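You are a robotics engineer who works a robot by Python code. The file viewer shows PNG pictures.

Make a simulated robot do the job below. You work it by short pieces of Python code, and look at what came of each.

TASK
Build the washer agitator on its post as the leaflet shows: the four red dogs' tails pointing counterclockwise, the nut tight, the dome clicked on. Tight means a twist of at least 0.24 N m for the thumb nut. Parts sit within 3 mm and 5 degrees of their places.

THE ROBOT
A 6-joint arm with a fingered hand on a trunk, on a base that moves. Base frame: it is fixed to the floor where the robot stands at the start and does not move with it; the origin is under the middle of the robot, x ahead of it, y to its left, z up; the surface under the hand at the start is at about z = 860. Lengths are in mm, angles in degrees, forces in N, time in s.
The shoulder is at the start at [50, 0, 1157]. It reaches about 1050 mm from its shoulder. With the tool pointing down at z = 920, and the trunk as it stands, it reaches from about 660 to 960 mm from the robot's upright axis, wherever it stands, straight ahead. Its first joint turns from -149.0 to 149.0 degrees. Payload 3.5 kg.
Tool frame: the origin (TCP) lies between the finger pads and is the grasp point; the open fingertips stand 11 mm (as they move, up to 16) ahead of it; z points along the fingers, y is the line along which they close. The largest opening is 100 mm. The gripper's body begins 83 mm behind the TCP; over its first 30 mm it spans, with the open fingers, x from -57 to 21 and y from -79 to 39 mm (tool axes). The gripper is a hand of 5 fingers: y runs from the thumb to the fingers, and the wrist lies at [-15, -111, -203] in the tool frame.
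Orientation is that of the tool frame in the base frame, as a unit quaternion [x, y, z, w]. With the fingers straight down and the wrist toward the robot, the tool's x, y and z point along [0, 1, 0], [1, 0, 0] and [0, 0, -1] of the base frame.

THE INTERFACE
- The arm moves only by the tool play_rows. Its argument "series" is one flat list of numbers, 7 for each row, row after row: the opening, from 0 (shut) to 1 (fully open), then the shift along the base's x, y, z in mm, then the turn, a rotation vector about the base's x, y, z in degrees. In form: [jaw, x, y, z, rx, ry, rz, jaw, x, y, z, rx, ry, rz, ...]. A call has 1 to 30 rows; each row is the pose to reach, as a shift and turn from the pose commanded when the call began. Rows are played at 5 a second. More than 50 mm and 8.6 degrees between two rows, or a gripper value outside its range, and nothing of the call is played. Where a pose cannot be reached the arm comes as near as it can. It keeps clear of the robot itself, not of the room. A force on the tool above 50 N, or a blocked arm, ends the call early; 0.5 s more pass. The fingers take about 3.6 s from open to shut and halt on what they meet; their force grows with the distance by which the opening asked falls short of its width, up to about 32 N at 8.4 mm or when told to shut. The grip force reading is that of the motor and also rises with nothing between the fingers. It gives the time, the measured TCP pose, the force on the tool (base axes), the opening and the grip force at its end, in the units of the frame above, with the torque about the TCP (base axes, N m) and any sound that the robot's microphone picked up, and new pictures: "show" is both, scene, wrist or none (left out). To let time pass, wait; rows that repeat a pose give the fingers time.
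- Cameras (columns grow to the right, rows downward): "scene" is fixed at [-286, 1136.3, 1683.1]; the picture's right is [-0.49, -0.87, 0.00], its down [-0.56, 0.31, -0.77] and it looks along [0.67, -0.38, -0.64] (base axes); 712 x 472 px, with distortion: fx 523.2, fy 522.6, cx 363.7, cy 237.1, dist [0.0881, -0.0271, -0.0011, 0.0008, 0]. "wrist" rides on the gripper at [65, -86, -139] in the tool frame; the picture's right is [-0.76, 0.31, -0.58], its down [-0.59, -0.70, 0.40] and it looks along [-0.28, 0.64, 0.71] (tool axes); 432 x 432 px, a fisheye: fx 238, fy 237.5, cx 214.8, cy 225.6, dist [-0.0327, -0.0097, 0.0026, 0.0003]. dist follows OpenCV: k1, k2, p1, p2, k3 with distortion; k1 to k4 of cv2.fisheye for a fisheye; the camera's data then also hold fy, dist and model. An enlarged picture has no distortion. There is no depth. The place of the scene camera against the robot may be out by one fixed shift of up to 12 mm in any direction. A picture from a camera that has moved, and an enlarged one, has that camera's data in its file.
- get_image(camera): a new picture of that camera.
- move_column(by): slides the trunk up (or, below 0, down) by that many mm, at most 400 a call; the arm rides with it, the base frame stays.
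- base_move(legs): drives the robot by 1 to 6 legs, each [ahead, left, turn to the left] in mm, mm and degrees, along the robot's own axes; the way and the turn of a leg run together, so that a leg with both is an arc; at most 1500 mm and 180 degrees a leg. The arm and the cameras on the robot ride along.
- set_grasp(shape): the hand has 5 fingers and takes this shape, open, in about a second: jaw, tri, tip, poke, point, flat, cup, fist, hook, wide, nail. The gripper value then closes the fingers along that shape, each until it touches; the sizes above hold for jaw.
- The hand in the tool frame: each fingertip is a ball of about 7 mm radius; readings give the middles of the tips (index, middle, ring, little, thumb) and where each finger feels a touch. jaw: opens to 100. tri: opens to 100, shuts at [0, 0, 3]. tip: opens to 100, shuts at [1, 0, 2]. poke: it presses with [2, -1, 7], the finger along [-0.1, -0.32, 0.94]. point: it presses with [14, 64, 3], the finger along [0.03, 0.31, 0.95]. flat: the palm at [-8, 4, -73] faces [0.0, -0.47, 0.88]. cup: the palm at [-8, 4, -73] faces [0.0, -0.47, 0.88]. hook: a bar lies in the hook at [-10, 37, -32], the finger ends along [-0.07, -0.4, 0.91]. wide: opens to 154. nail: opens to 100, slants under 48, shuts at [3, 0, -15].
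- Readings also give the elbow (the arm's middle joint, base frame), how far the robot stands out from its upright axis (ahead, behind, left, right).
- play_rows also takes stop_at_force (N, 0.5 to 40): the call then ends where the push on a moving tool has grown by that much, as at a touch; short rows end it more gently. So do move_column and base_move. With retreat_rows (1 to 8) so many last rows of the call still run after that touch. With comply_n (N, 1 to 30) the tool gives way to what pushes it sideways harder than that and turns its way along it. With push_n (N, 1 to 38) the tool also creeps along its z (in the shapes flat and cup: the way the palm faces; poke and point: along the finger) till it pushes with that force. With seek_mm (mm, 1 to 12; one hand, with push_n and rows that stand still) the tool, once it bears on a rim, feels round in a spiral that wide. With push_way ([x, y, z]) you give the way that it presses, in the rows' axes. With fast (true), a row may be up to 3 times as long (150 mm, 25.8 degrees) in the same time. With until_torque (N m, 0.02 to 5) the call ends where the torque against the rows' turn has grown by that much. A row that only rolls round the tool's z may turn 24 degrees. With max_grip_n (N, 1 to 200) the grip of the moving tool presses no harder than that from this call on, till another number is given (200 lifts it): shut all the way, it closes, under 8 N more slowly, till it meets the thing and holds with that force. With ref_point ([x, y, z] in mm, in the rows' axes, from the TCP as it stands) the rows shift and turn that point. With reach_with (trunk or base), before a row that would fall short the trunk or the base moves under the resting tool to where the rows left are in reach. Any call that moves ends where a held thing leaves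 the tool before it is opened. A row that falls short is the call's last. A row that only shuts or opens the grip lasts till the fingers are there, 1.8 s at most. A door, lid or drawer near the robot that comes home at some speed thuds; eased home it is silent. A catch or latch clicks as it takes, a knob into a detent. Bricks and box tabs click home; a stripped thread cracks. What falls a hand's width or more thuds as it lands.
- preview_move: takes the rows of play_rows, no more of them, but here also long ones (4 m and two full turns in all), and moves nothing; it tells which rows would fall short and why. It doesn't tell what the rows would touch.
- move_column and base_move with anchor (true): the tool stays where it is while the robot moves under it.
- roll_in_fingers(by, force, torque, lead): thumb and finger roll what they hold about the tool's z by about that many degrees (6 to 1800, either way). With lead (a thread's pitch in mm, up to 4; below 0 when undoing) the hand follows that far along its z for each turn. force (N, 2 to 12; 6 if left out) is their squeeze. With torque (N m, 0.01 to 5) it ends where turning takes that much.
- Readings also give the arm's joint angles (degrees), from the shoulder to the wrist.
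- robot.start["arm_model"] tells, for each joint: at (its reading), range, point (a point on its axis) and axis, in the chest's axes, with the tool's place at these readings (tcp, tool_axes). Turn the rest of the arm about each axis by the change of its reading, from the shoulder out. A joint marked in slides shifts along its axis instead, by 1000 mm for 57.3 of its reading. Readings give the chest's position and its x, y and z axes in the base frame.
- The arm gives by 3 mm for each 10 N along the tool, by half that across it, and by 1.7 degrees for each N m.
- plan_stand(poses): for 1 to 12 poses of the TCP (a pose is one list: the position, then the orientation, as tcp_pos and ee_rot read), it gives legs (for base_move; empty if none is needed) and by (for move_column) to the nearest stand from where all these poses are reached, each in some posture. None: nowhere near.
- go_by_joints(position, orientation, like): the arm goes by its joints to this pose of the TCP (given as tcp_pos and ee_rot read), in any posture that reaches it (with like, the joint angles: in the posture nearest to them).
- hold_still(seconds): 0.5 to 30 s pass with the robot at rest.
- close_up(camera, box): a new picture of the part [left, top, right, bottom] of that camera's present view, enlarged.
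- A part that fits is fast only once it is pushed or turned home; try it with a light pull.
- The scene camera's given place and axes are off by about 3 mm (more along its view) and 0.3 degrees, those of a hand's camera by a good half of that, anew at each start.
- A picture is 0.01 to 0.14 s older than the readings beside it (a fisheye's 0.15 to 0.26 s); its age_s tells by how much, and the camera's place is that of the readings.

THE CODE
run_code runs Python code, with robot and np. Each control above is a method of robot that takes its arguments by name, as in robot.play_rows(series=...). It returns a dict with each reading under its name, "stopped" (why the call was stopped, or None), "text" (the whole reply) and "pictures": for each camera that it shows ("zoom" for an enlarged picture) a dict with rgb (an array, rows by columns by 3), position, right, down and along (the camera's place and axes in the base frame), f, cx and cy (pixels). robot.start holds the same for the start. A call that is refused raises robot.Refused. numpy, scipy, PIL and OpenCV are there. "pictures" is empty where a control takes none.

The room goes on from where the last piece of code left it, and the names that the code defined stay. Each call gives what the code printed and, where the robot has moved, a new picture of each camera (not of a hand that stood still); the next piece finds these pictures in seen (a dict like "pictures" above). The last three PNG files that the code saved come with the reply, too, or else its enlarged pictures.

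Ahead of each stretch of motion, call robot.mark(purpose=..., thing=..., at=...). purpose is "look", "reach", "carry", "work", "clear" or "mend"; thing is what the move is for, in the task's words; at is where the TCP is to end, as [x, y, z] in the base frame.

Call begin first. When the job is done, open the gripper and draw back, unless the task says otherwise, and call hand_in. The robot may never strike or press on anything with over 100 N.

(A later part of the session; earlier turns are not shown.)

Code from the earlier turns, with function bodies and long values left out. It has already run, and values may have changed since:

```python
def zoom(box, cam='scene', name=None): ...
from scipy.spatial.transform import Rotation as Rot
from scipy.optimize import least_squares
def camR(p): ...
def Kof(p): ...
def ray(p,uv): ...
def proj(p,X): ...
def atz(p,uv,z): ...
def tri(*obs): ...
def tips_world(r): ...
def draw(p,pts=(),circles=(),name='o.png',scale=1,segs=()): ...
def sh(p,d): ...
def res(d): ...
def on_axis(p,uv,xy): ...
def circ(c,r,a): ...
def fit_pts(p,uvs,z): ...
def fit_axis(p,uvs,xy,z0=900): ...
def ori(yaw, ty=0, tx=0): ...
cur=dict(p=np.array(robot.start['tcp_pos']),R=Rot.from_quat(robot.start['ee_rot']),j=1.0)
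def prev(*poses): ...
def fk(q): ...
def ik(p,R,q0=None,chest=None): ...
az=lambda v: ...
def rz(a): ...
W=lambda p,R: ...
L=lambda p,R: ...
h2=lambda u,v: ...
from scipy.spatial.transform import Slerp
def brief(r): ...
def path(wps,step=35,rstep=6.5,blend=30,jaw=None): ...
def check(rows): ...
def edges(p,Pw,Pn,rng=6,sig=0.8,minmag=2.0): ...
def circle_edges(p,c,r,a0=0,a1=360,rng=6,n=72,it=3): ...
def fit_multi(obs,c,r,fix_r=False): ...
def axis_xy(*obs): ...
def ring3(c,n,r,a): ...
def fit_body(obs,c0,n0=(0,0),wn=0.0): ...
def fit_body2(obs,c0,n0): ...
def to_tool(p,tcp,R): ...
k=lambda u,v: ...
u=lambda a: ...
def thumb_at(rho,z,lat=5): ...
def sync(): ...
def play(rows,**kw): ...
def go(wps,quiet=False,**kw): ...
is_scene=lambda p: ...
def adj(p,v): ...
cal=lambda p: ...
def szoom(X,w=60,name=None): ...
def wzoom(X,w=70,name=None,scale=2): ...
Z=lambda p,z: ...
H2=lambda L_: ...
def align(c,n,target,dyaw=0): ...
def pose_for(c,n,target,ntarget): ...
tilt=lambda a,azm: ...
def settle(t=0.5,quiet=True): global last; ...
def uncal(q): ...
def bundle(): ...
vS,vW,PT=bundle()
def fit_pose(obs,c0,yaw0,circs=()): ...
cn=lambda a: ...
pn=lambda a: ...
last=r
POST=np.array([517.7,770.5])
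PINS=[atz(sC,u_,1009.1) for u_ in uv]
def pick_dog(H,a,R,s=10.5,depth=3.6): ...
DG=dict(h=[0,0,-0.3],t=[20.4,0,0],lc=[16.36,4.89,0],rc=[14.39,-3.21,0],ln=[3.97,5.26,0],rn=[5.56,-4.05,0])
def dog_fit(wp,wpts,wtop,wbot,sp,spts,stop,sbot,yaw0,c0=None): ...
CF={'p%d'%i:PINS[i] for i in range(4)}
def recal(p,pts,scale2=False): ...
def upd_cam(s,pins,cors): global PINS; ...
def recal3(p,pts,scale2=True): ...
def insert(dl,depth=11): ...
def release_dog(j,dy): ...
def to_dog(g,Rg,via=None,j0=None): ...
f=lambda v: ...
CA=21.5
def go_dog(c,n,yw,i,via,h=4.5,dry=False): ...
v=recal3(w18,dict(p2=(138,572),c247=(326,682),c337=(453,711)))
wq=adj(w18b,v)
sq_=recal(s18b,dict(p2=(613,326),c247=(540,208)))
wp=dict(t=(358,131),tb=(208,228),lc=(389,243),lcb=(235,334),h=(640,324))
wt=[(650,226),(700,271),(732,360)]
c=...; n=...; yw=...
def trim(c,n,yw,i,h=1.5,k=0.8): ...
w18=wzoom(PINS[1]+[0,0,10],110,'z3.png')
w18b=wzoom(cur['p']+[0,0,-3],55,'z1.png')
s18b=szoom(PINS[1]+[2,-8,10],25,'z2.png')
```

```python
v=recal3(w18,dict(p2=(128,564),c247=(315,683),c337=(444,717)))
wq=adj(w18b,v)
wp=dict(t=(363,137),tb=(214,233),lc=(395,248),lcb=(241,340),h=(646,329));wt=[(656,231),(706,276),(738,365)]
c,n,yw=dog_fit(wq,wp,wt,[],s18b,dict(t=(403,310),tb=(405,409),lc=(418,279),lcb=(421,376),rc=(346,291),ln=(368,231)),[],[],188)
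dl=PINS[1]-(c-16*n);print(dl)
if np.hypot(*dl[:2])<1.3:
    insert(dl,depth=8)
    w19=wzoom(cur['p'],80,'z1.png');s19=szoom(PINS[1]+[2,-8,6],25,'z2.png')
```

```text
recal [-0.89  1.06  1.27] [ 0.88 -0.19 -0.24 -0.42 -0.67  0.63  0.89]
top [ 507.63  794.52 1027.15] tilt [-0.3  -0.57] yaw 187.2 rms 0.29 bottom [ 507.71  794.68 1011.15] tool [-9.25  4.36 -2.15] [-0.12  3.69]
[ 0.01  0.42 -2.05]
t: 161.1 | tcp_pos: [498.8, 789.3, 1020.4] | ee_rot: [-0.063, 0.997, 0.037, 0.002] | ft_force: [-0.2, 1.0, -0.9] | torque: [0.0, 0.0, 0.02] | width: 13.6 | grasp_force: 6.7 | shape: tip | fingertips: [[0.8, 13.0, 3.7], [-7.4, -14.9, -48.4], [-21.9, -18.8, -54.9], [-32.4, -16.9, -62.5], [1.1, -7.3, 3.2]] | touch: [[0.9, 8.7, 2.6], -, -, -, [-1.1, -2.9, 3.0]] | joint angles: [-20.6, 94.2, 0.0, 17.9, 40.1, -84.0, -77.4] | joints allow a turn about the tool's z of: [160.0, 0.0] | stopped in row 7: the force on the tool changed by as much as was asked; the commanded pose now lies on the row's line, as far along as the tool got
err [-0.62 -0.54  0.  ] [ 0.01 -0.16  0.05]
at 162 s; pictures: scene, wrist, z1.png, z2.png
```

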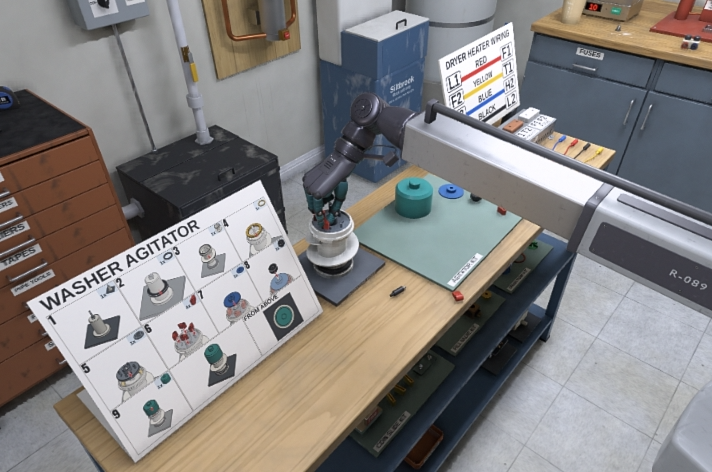

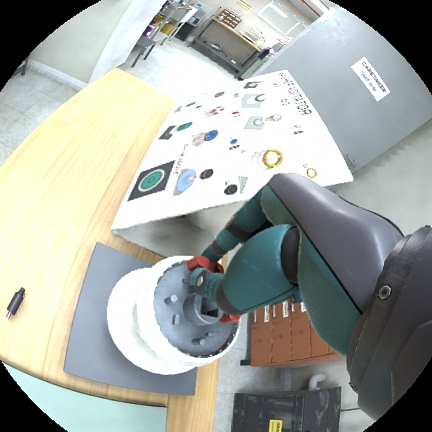

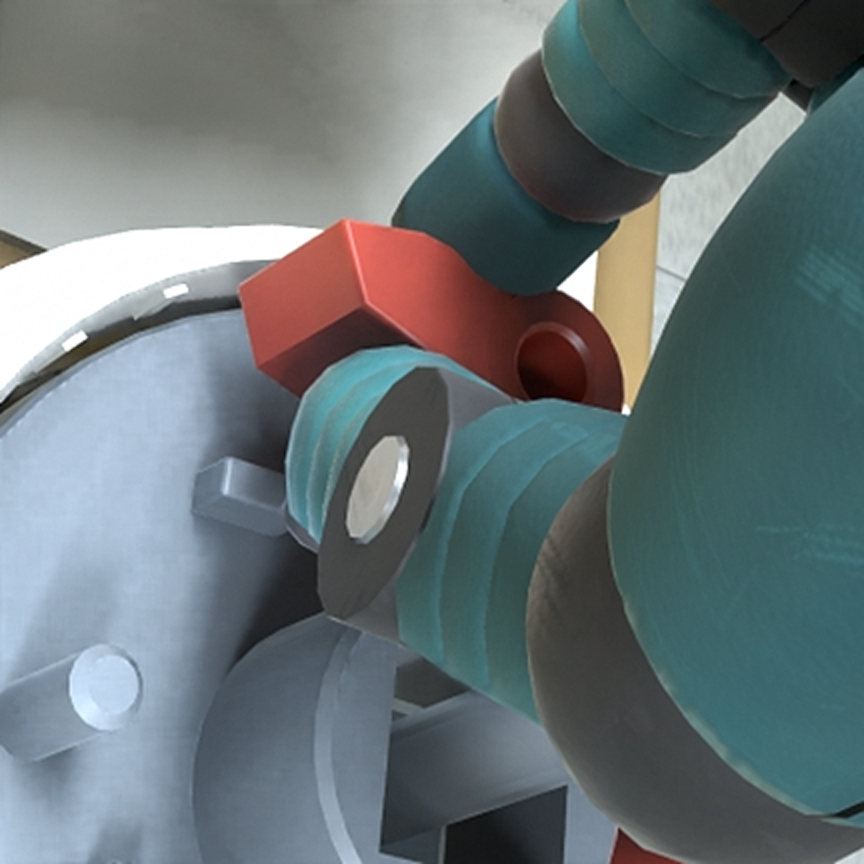

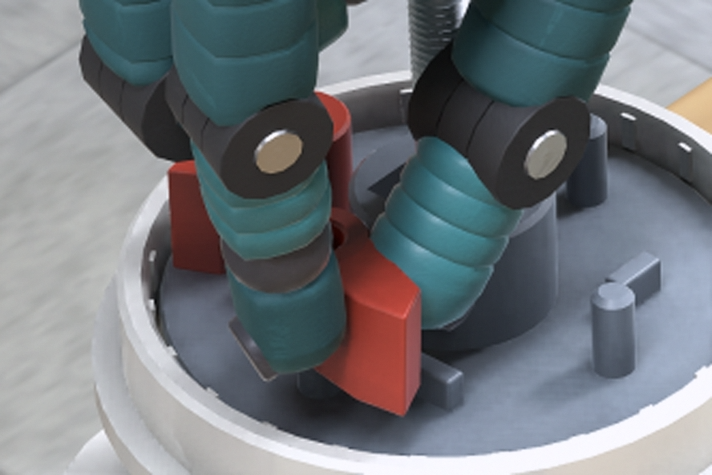

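```python
CF['p2']=atz(s19,(611,293),1009.1);print(CF['p2'],atz(s19,(584,125),1009.1))
wq=recal(w19,dict(p2=(111,684)),True)
c,n,yw=dog_fit(wq,dict(t=(344,218),tb=(237,288),lc=(366,299),lcb=(256,365),h=(553,362)),[(560,291),(600,326),(622,385)],[],s19,dict(t=(405,320),tb=(402,417),lc=(420,289),lcb=(420,385),rc=(348,300),ln=(372,241)),[],[],188)
print(PINS[1]-(c-16*n),tips_world(last)[4],np.linalg.norm(tips_world(last)[4][:2]-POST))
draw(s19,circles=[(PINS[1]-[0,0,12],2.9),(c-16*n,3.37)],name='z2.png',scale=2)
```

```text
[ 493.78  759.2  1009.1 ] [ 527.85  745.58 1009.1 ]
recal [-0.3   2.15] [-0.  0.]
top [ 507.24  794.17 1022.39] tilt [-1.01 -1.77] yaw 186.1 rms 0.29 bottom [ 507.53  794.66 1006.4 ] tool [-9.02  4.   -1.62] [0.73 2.59]
[0.2  0.44 2.7 ] [ 498.63  782.08 1016.66] 22.312981681052175
at 162 s; pictures: z2.png
```

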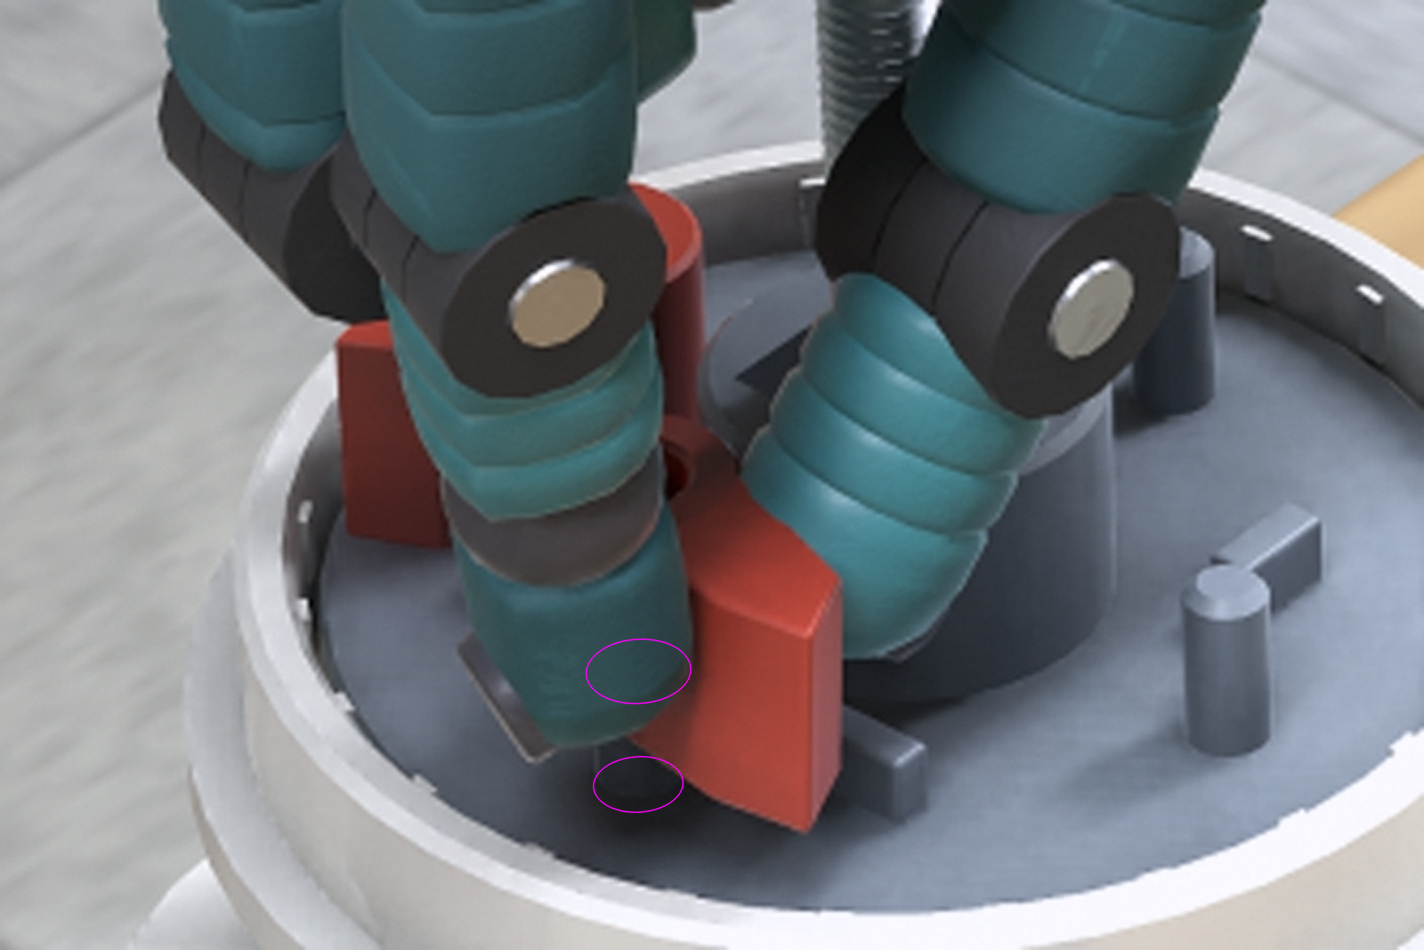

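```python
p=cur['p']+[0,0.3,-0.8];R=cur['R']
robot.mark(purpose='clear',thing='red dog',at=[float(p[0]),float(p[1]),1060])
r=play([(0,p,R),(0.21,p,R),(0.21,p,R),(0.21,p+[0,0,2],R)]);settle()
w19=wzoom(cur['p']-[0,0,8],80,'z1.png');s19=szoom(PINS[1]+[2,-8,6],25,'z2.png')
```

```text
t: 163.4 | tcp_pos: [497.7, 789.8, 1021.9] | ee_rot: [-0.063, 0.997, 0.037, 0.002] | ft_force: [-2.2, 2.7, 0.9] | torque: [0.02, 0.03, -0.01] | width: 9.1 | grasp_force: 0.1 | shape: tip | fingertips: [[1.1, 12.4, 2.1], [-7.4, -14.9, -48.4], [-21.6, -19.0, -54.0], [-32.4, -16.9, -62.5], [2.0, -9.5, 2.6]] | touch: [-, -, -, -, [-3.5, -15.8, 5.9]] | joint angles: [-20.6, 94.3, 0.0, 18.0, 40.1, -84.1, -77.2] | joints allow a turn about the tool's z of: [160.0, 0.0]
err [-1.72 -0.34  0.3 ] [ 0.01 -0.16  0.05]
at 165 s; pictures: scene, wrist, z1.png, z2.png
```

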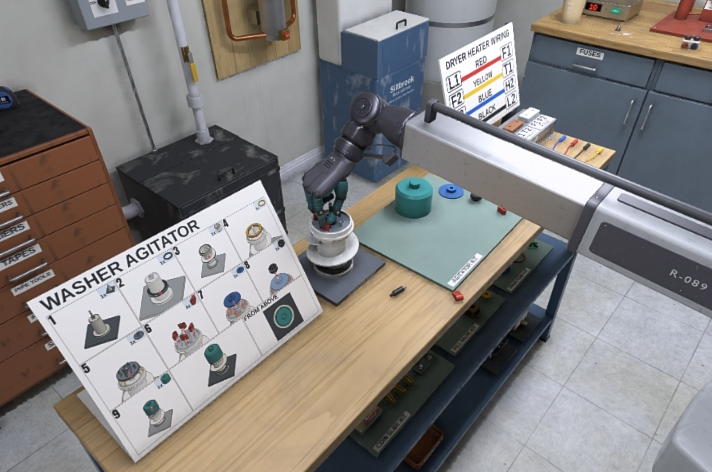

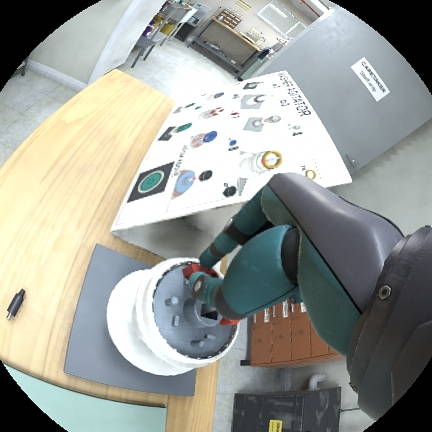

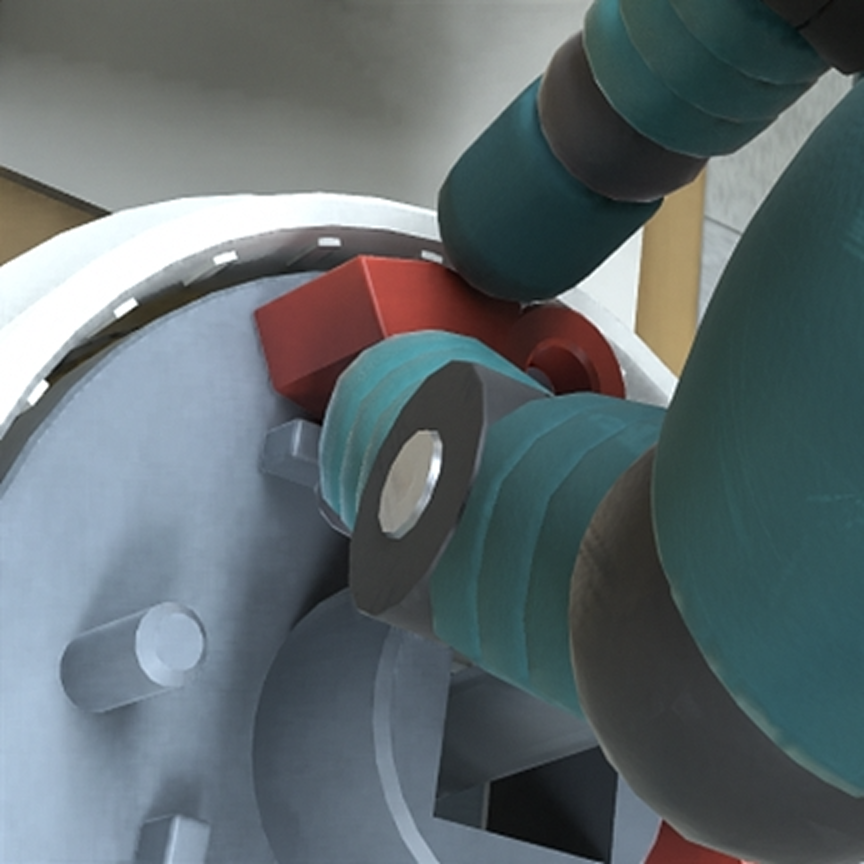

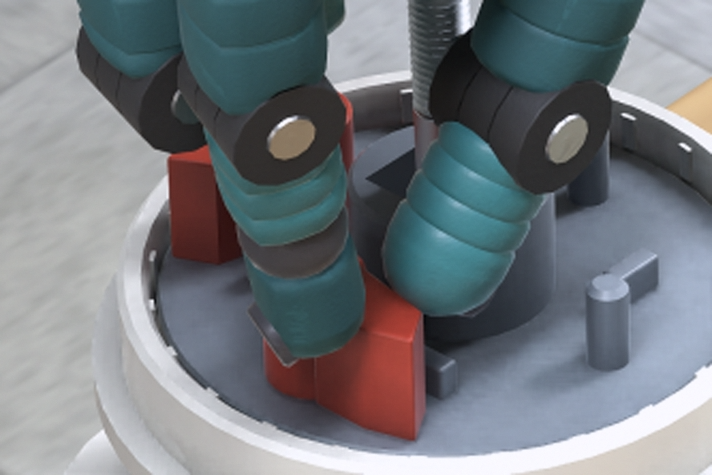

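```python
def seated(p,pts,xy0,yaw0,sc2=False,z=1013.0,quiet=False):
    f=lambda v:np.concatenate([proj(p,np.r_[v[:2],z]+rz(v[2]).apply(DG[k_]))[0]-(h2(*uv) if sc2 else uv) for k_,uv in pts.items()]);s=least_squares(f,[xy0[0],xy0[1],yaw0])
    if not quiet: print('seated',s.x,np.std(s.fun).round(2))
    return s.x
seated(s19,dict(t=(412,341),tb=(415,440),lc=(422,310),lcb=(427,404),rc=(361,333),rnb=(316,402)),PINS[1],190)
seated(w19,dict(t=(361,255),tb=(253,313),lcb=(275,390),h=(562,370)),PINS[1],190,True)
print(atz(s19,(606,286),1009.1),tips_world(last)[[0,4]])
```

```text
seated [512.22 793.83 195.77] 1.96
seated [509.17 796.55 192.64] 1.5
[ 495.41  759.08 1009.1 ] [[ 495.41  799.42 1021.1 ]
 [ 496.6   780.54 1018.69]]
at 165 s; pictures: none, as the robot has not moved
```

```python
R=cur['R'];p0=cur['p'].copy();ex=u(187);ey=u(97)
r=play([(0.16,p0+3*ex+2*ey,R),(0.16,p0+5*ex+3*ey,R)]);settle(quiet=False)
w19=wzoom(cur['p']-[0,0,8],80,'z1.png');s19=szoom(PINS[1]+[2,-8,6],25,'z2.png')
```

```text
t: 166.2 | tcp_pos: [493.4, 792.4, 1021.5] | ee_rot: [-0.063, 0.997, 0.037, 0.002] | ft_force: [0.0, 0.9, -0.4] | torque: [-0.02, -0.05, 0.02] | width: 21.3 | grasp_force: 0.0 | shape: tip | fingertips: [[-0.4, 19.0, 3.7], [-8.1, -14.6, -38.1], [-22.7, -17.9, -45.9], [-31.9, -17.5, -52.8], [0.1, -12.4, 2.7]] | joint angles: [-20.9, 94.3, 0.0, 17.8, 40.0, -83.9, -77.0] | joints allow a turn about the tool's z of: [160.0, 0.0] | stopped in row 2: the held thing left the tool; the commanded pose is now the measured one
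err [-0.11 -0.31 -0.1 ] [ 0.01 -0.16  0.05]
!! command reset to measured pose
t: 166.7 | tcp_pos: [493.2, 792.7, 1021.6] | ee_rot: [-0.063, 0.997, 0.037, 0.002] | ft_force: [0.1, 0.5, -0.4] | mean force: [0.27, -0.01, -0.08] | torque: [0.04, 0.0, 0.0] | width: 18.8 | grasp_force: 3.8 | shape: tip | fingertips: [[0.2, 17.8, 2.8], [-9.0, -11.9, -32.2], [-24.1, -17.5, -40.5], [-32.2, -16.2, -48.3], [0.0, -16.7, 3.4]] | joint angles: [-20.9, 94.3, 0.0, 17.8, 40.0, -83.9, -77.0]
at 167 s; pictures: scene, wrist, z1.png, z2.png
```

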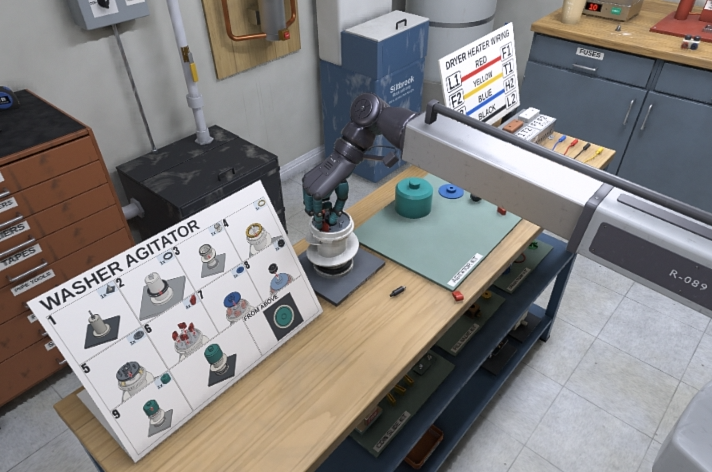

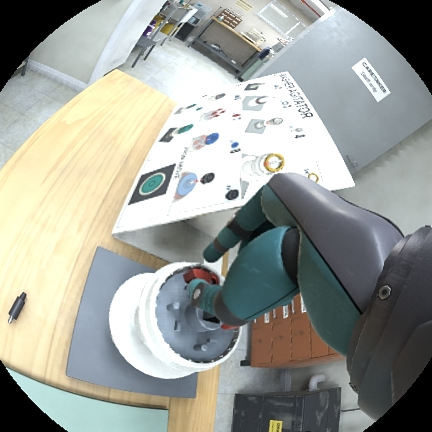

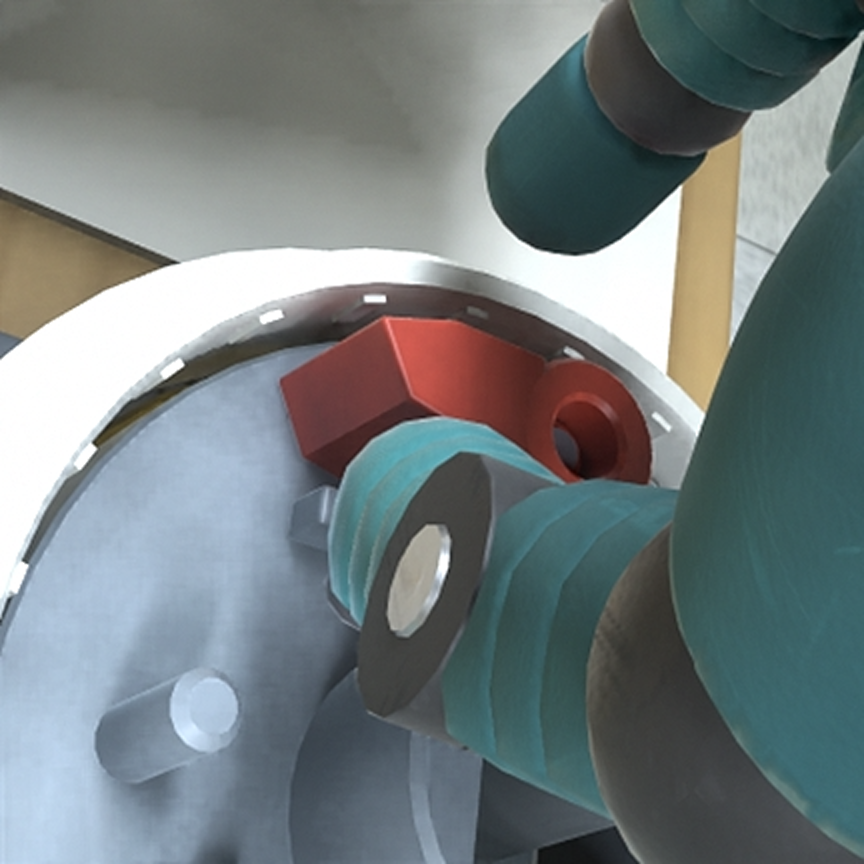

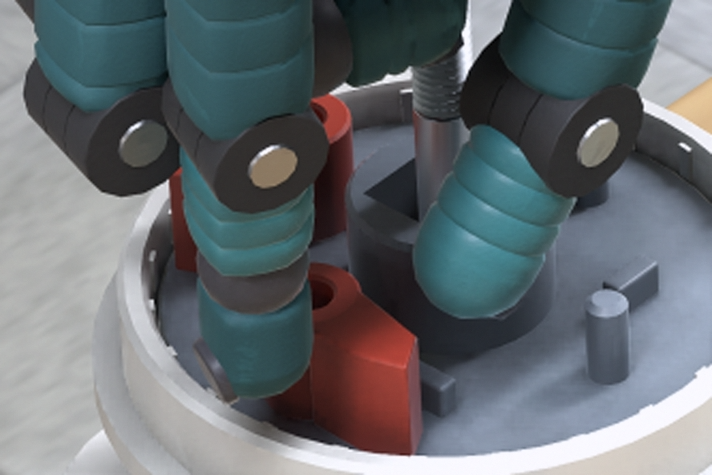

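```python
x1=seated(s19,dict(t=(407,367),lc=(418,337),rc=(356,359),h=(318,293)),PINS[1],190)
x2=seated(w19,dict(t=(386,316),tb=(278,381),lc=(413,399),lcb=(303,457),h=(587,436),rc=(448,321)),PINS[1],190,True)
p2=atz(s19,(606,300),1009.1);print(p2,az(p2[:2]-x1[:2])-225)
th=tri((s19,(462,268)),(w19,h2(432,500)));print(th,tips_world(last)[4])
yw=(x1[2]+x2[2])/2;print('thumb in dog frame',rz(-yw).apply(th[0]-np.r_[x1[:2],1013]),'at goal',rz(-189).apply(th[0]-np.r_[x1[:2],1013]))
```

```text
seated [508.27 794.33 188.06] 2.06
seated [507.08 797.86 193.16] 1.32
[ 492.78  760.44 1009.1 ] -339.5635140872854
(array([ 495.24,  779.42, 1019.71]), [0.16, 0.16]) [ 495.3   776.43 1016.98]
thumb in dog frame [15.56 12.25  6.71] at goal [15.21 12.69  6.71]
at 167 s; pictures: none, as the robot has not moved
```

```python
H=atz(w19,h2(587,436),1012.6);T=atz(w19,h2(386,316),1013);p2w=atz(w19,h2(213,706),1009.1);print(az(T-H)%360,az(p2w-H)%360,135-(az(p2w-H)-az(T-H)),np.linalg.norm(T-H),np.linalg.norm((p2w-H)[:2]))
def dog_outline(xy,yaw,z=1013):
    a=np.radians(np.linspace(53,324,30));P_=np.vstack([DG['rn'],DG['rc'],DG['t'],DG['lc'],DG['ln'],circ([0,0,0],6.7,a)]);return np.r_[xy[:2],z]+rz(yaw).apply(P_)
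draw(s19,segs=[dog_outline(PINS[1],188),dog_outline(PINS[1],188,997.3)],name='z2.png',scale=2)
```

```text
192.11837426752828 246.68604858683437 80.4323256806939 20.4435533532076 38.95238347912449
at 167 s; pictures: z2.png
```

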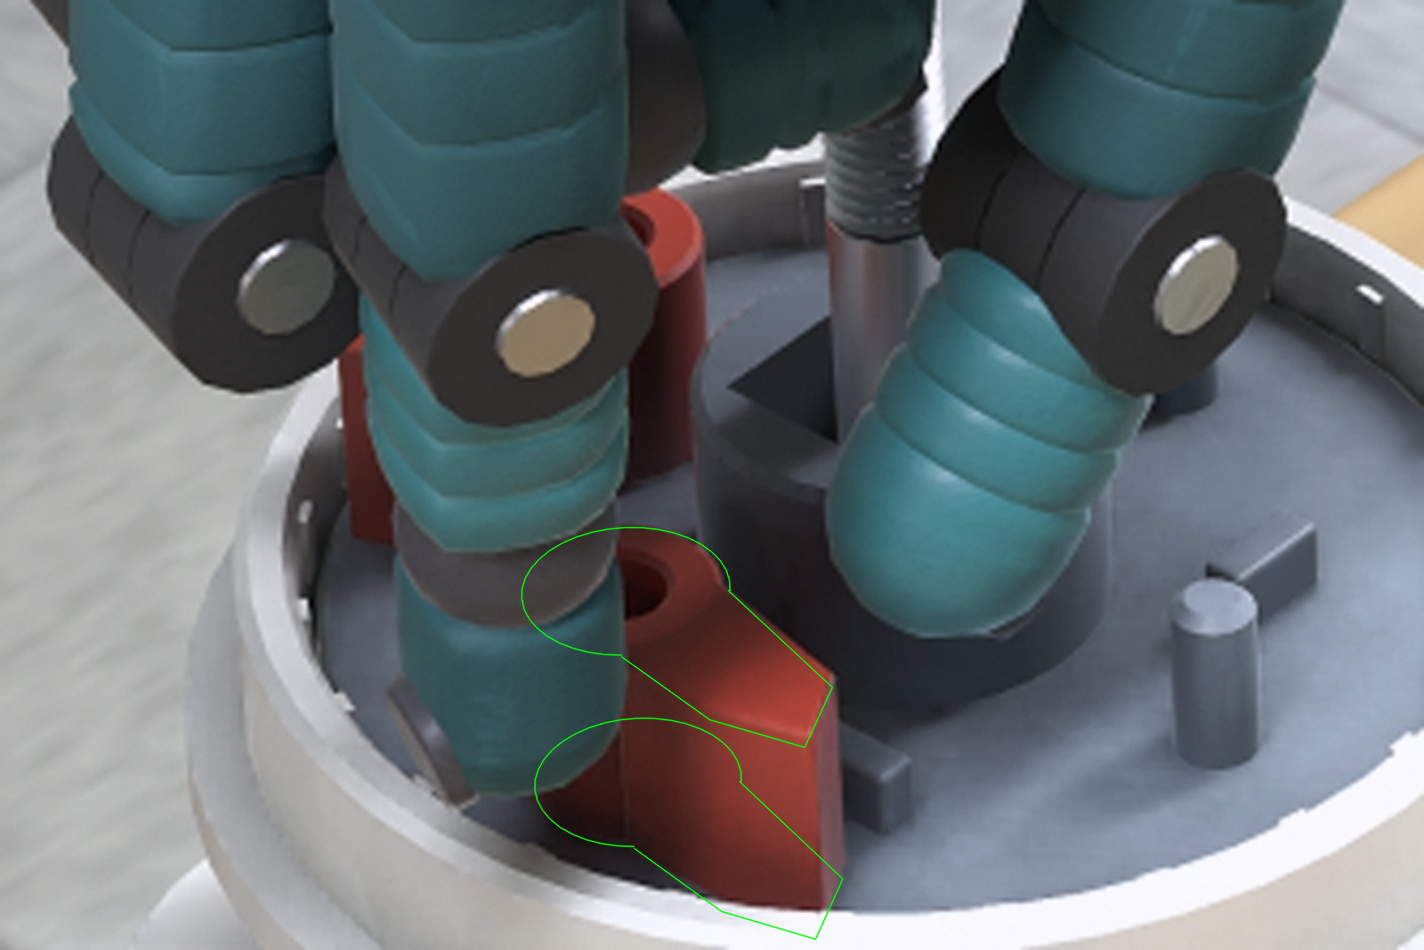

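```python
R=cur['R'];p0=cur['p'].copy()
robot.mark(purpose='work',thing='red dog',at=[float(p0[0]),float(p0[1]),float(p0[2]-6)])
r=play([(0.16,p0+[0,0,-3],R),(0.16,p0+[0,0,-5]+0.2*ey,R),(0.16,p0+[0,0,-6]+0.4*ey,R)],stop_at_force=2.5);settle()
w19=wzoom(cur['p']-[0,0,4],80,'z1.png');s19=szoom(PINS[1]+[2,-8,6],25);draw(s19,segs=[dog_outline(PINS[1],188)],name='z2.png',scale=1.5)
```

```text
t: 167.8 | tcp_pos: [494.6, 791.8, 1016.0] | ee_rot: [-0.063, 0.997, 0.037, 0.002] | ft_force: [0.3, 0.3, 1.7] | torque: [0.01, 0.03, 0.01] | width: 20.9 | grasp_force: 4.3 | shape: tip | fingertips: [[1.4, 10.9, 2.1], [-9.3, -14.9, -42.0], [-23.5, -18.3, -48.5], [-31.5, -16.0, -58.2], [0.4, -10.3, 0.9]] | touch: [[0.8, 6.4, 4.3], -, -, -, [0.9, -3.2, 2.7]] | joint angles: [-20.9, 93.9, 0.0, 17.8, 40.0, -83.6, -77.3] | joints allow a turn about the tool's z of: [160.0, 0.0]
err [ 1.25 -1.    0.5 ] [0. 0. 0.]
at 169 s; pictures: scene, wrist, z1.png, z2.png
```

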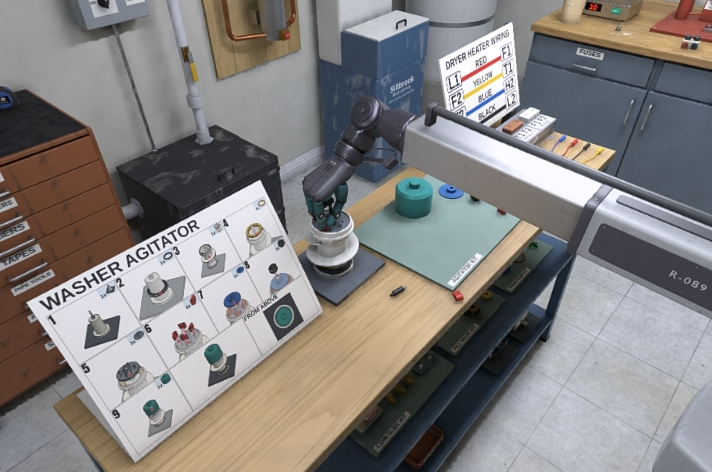

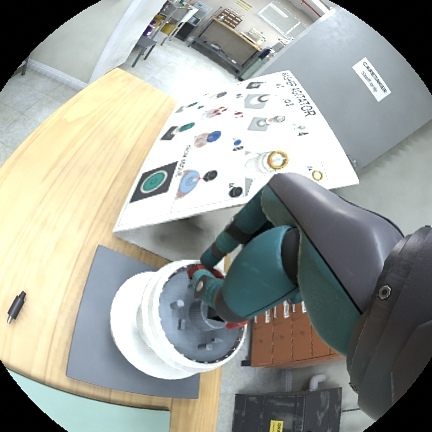

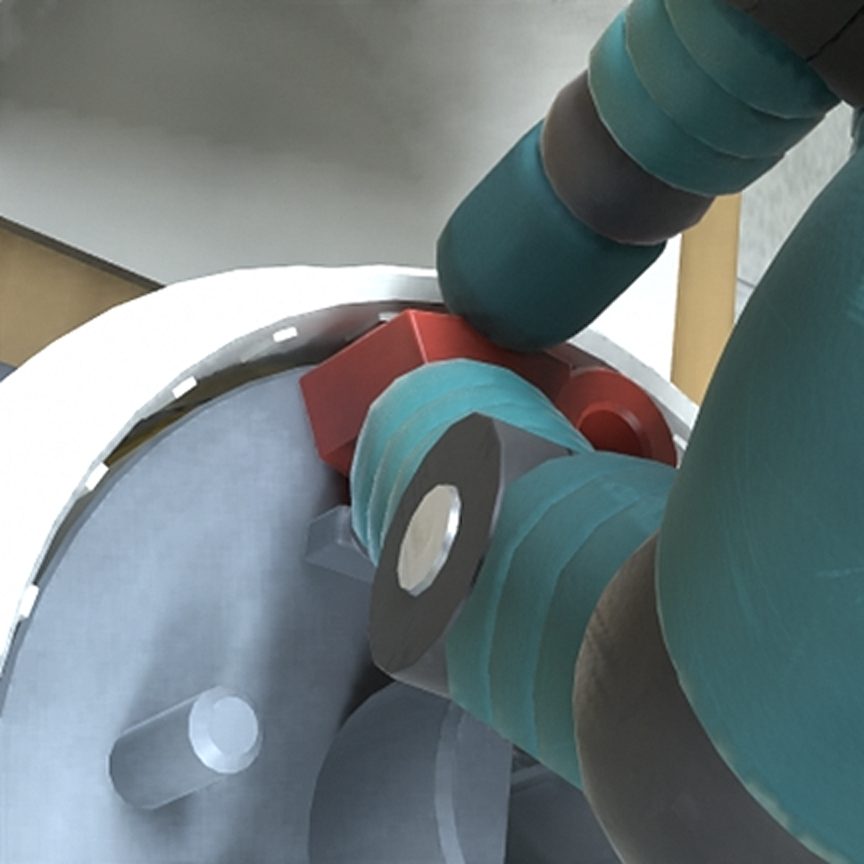

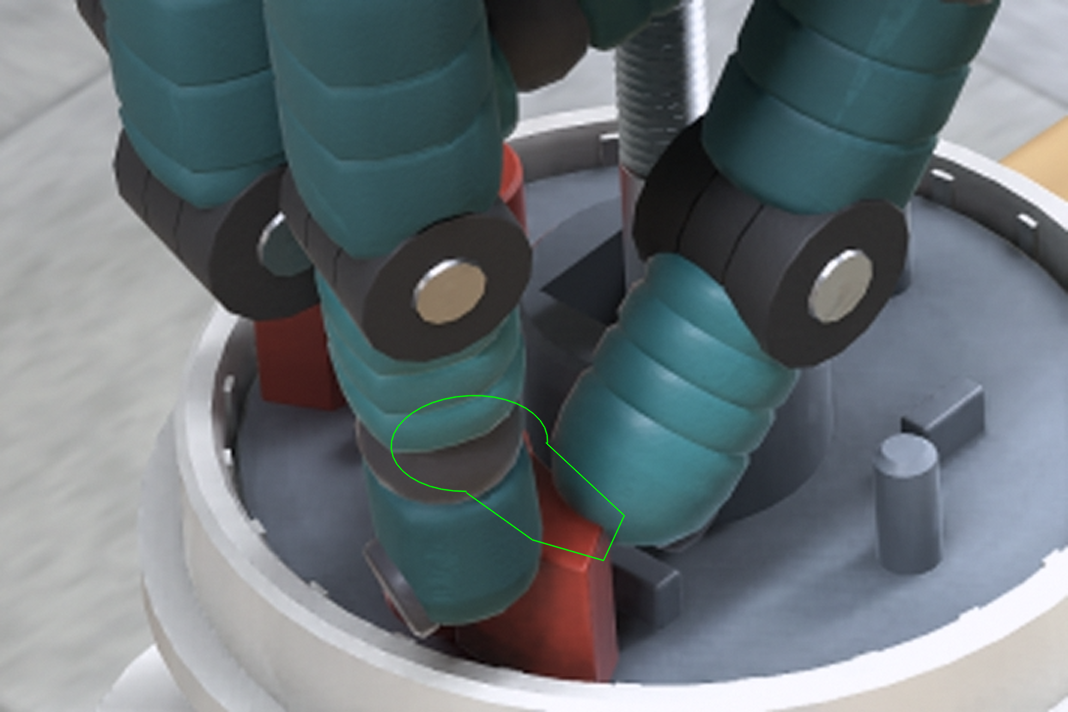

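```python
H=atz(w19,h2(611,434),1012.6);T=atz(w19,h2(411,309),1013);p2w=atz(w19,h2(233,727),1009.1);ang=135-(az(p2w-H)-az(T-H))%360;print(az(T-H)%360,ang,np.linalg.norm(T-H));brief(last)
p0=cur['p'].copy();sh_=np.radians(76.6-ang)*15.5;print(sh_)
r=play([(0.16,p0-0.6*sh_*ey,R),(0.16,p0-sh_*ey,R)]);settle(quiet=False)
w19=wzoom(cur['p']-[0,0,4],80,'z1.png');s19=szoom(PINS[1]+[2,-8,6],25);draw(s19,segs=[dog_outline(PINS[1],188)],name='z2.png',scale=1.5)
```

```text
191.43343406151763 78.065288626157 20.06568159640132
t: 168.4 | tcp_pos: [494.5, 791.9, 1016.0] | ee_rot: [-0.063, 0.997, 0.037, 0.002] | ft_force: [0.3, -1.0, 1.2] | mean force: [-0.14, -0.28, 1.14] | torque: [0.0, 0.01, 0.04] | width: 8.9 | grasp_force: 2.8 | shape: tip | fingertips: [[2.0, 9.8, 2.9], [-8.4, -16.0, -47.4], [-23.8, -19.0, -53.0], [-31.7, -16.3, -60.9], [0.7, -7.9, 2.3]] | touch: [[1.2, 5.6, 4.9], -, -, -, [1.4, -2.9, 3.5]] | joint angles: [-20.9, 93.9, 0.0, 17.8, 40.0, -83.6, -77.3]
-0.39639872078619254
t: 169.4 | tcp_pos: [495.0, 792.3, 1015.7] | ee_rot: [-0.063, 0.997, 0.037, 0.002] | ft_force: [-0.7, -0.7, 0.7] | torque: [-0.01, -0.02, -0.03] | width: 9.1 | grasp_force: 0.5 | shape: tip | fingertips: [[1.0, 11.7, 3.2], [-8.8, -13.1, -37.1], [-23.4, -17.6, -44.1], [-33.0, -15.0, -52.6], [0.0, -10.1, 2.3]] | touch: [-, -, -, -, [0.5, -3.8, 3.1]] | joint angles: [-20.9, 93.9, 0.0, 17.8, 40.0, -83.6, -77.3] | joints allow a turn about the tool's z of: [160.0, 0.0]
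err [ 1.7  -0.89  0.2 ] [0. 0. 0.]
t: 169.9 | tcp_pos: [494.9, 792.3, 1015.8] | ee_rot: [-0.063, 0.997, 0.037, 0.002] | ft_force: [0.8, -0.2, 0.8] | mean force: [-0.08, -0.52, 0.13] | torque: [0.0, 0.02, 0.03] | width: 8.2 | grasp_force: 0.6 | shape: tip | fingertips: [[1.0, 11.7, 3.2], [-8.8, -13.2, -35.5], [-22.6, -17.5, -43.2], [-33.5, -17.1, -51.0], [0.0, -10.1, 2.3]] | touch: [[-0.1, 6.2, 4.6], -, -, -, [-0.3, -2.6, 3.4]] | joint angles: [-20.9, 93.9, 0.0, 17.8, 40.0, -83.6, -77.3]
at 170 s; pictures: scene, wrist, z1.png, z2.png
```

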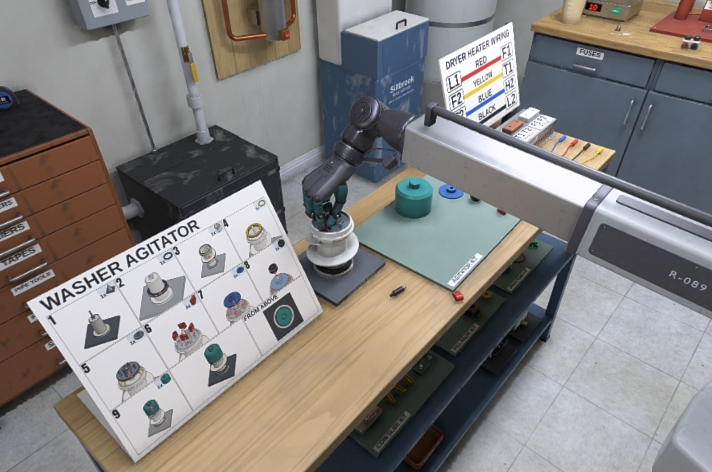

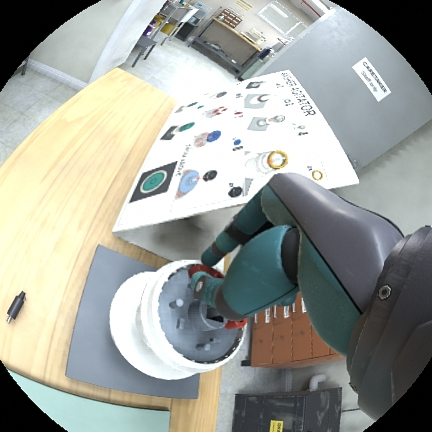

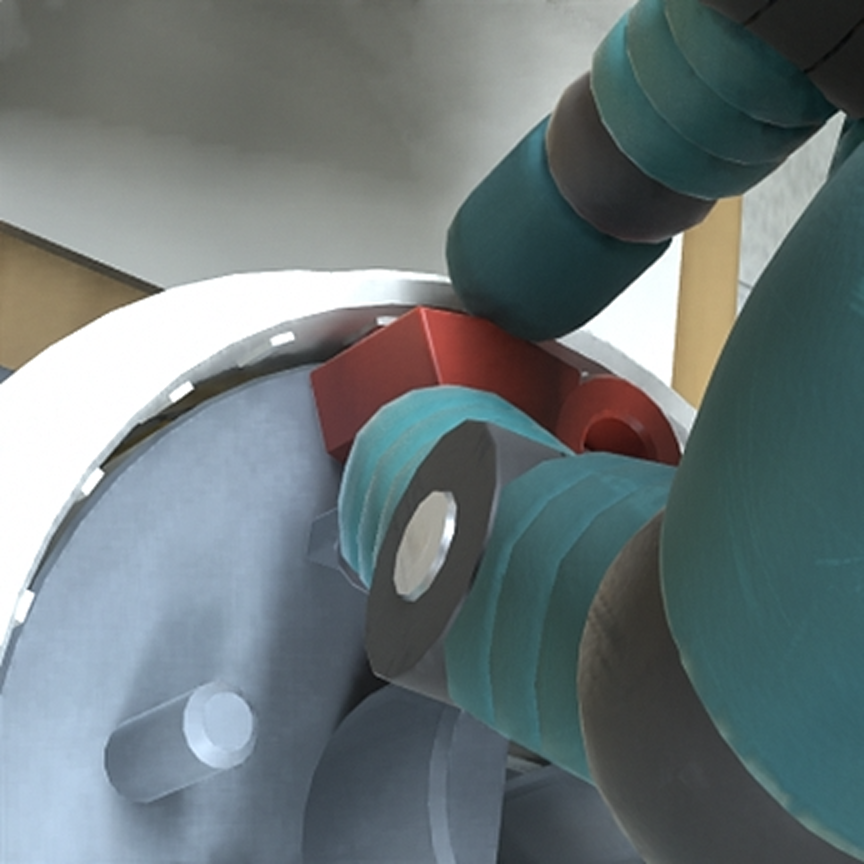

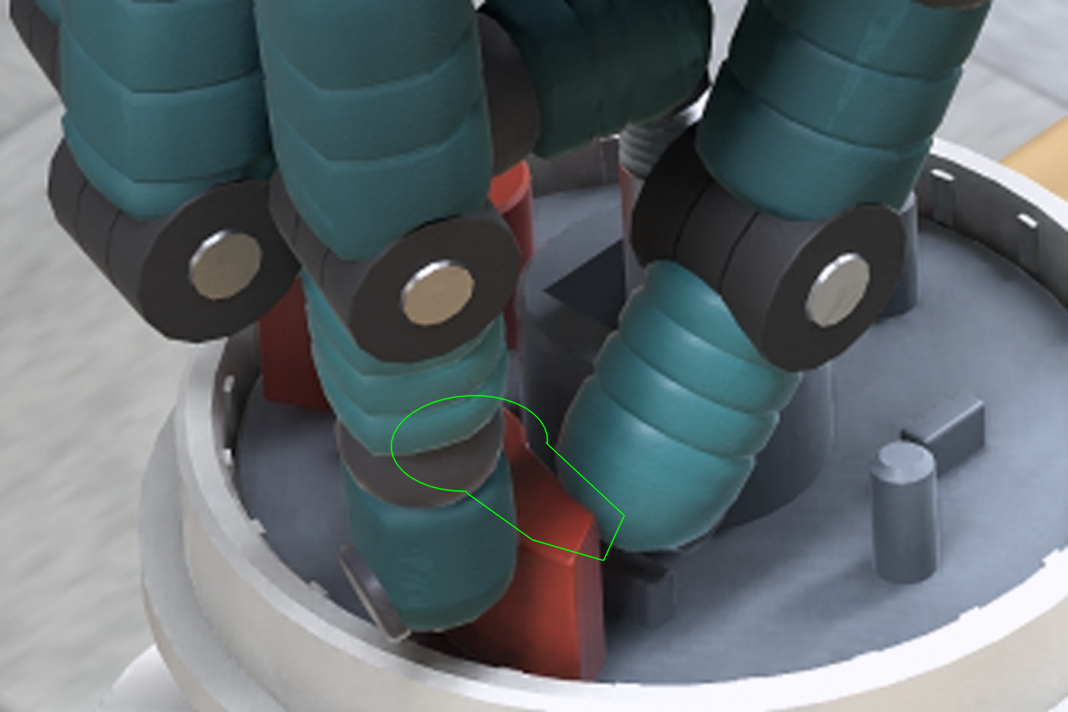

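```python
p0=cur['p'].copy()
robot.mark(purpose='clear',thing='red dog',at=[float(p0[0]),float(p0[1]),1060])
r=play([(0.24,p0-0.5*ey,R),(0.24,p0-0.5*ey+[0,0,2],R),(0.24,p0+[0,0,8],R),(0.24,p0+[0,0,18],R)]);settle()
w19=wzoom(PINS[1]+[0,-12,4],100,'z1.png');s19=szoom(np.r_[POST,1010],55,'z2.png')
```

```text
t: 172.0 | tcp_pos: [493.3, 791.4, 1032.7] | ee_rot: [-0.063, 0.997, 0.037, 0.002] | ft_force: [-0.9, -0.5, 0.0] | torque: [0.01, 0.0, 0.03] | width: 23.5 | grasp_force: 0.1 | shape: tip | fingertips: [[0.1, 19.2, 3.6], [-9.2, -11.8, -33.6], [-24.1, -16.7, -40.8], [-32.4, -15.7, -48.4], [0.1, -21.1, 3.4]] | joint angles: [-20.9, 95.1, 0.0, 17.8, 39.9, -84.5, -76.5] | joints allow a turn about the tool's z of: [160.0, 0.0]
err [-0.   -1.79 -0.8 ] [0. 0. 0.]
at 173 s; pictures: scene, wrist, z1.png, z2.png
```

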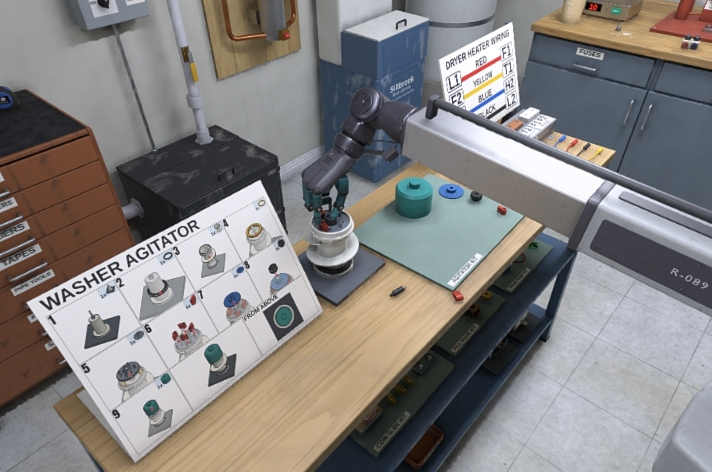

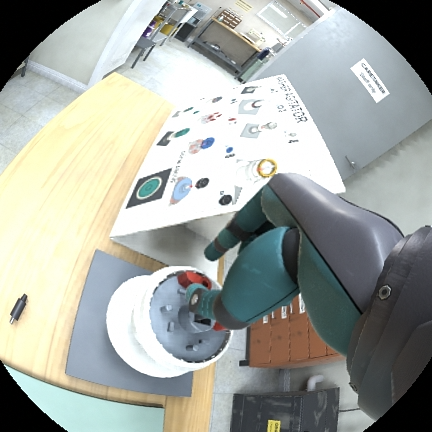

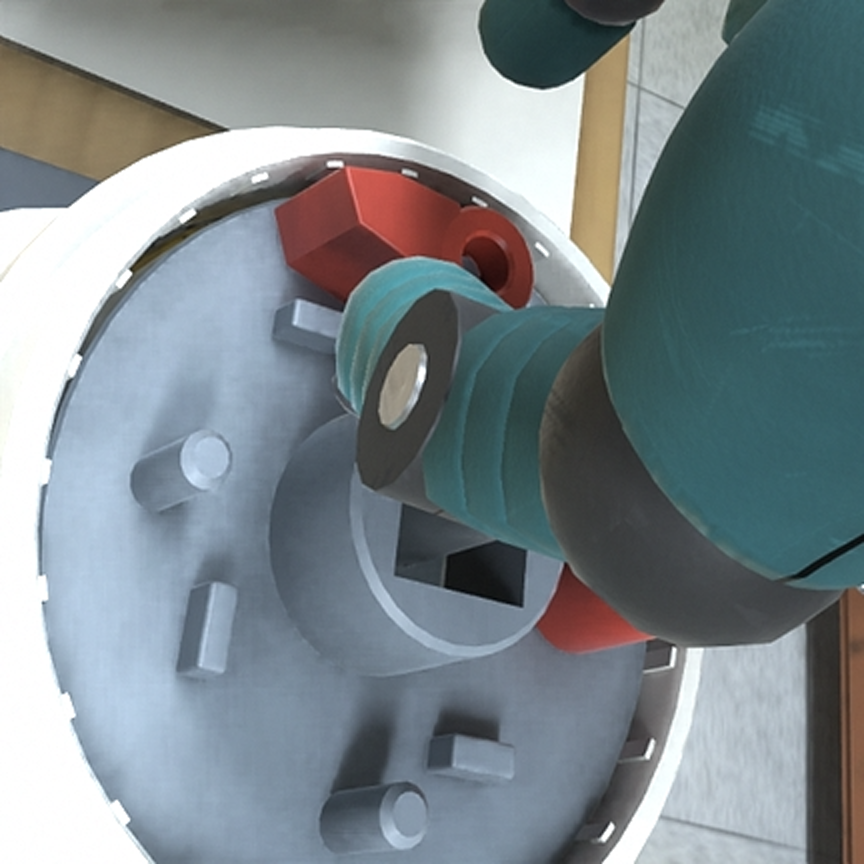

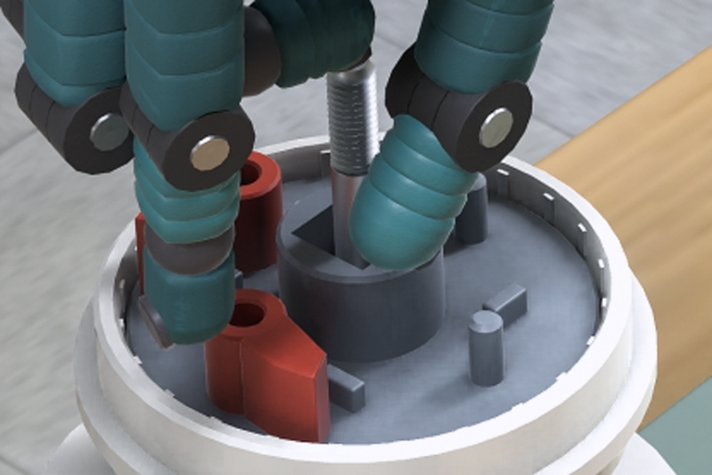

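```python
H=atz(w19,h2(487,259),1012.6);T=atz(w19,h2(346,167),1013);p2w=atz(w19,h2(210,458),1009.1);p3w=atz(w19,h2(409,814),1009.1);print(az(T-H)%360,135-(az(p2w-H)-az(T-H))%360,az(H-p3w),np.linalg.norm(T-H))
H=atz(s19,(246,315),1012.6);print(az(atz(s19,(314,378),1013)-H)%360,H)
hR=PT['dR'];aR=9.2;RR=ori(aR+90+1.5);gR=hR+12*u(aR);print(ik(gR,RR),ik(PINS[3]+15*u(8)+[0,0,4],ori(100)))
```

```text
189.14502331585078 77.18076471297542 111.09485166744051 20.20511844139518
185.83743406965226 [ 508.51  795.51 1012.6 ]
(array([  14.34,   84.94,    0.  ,   16.51,   33.72, -100.48, -113.32]), True) (array([-17.86,  94.14,   0.  ,  20.05,  36.59, -88.51, -81.19]), False)
at 173 s; pictures: none, as the robot has not moved
```

```python
sL=szoom([305,580,869],20);draw(sL,name='z1.png',scale=2)
```

```text
at 173 s; pictures: z1.png
```

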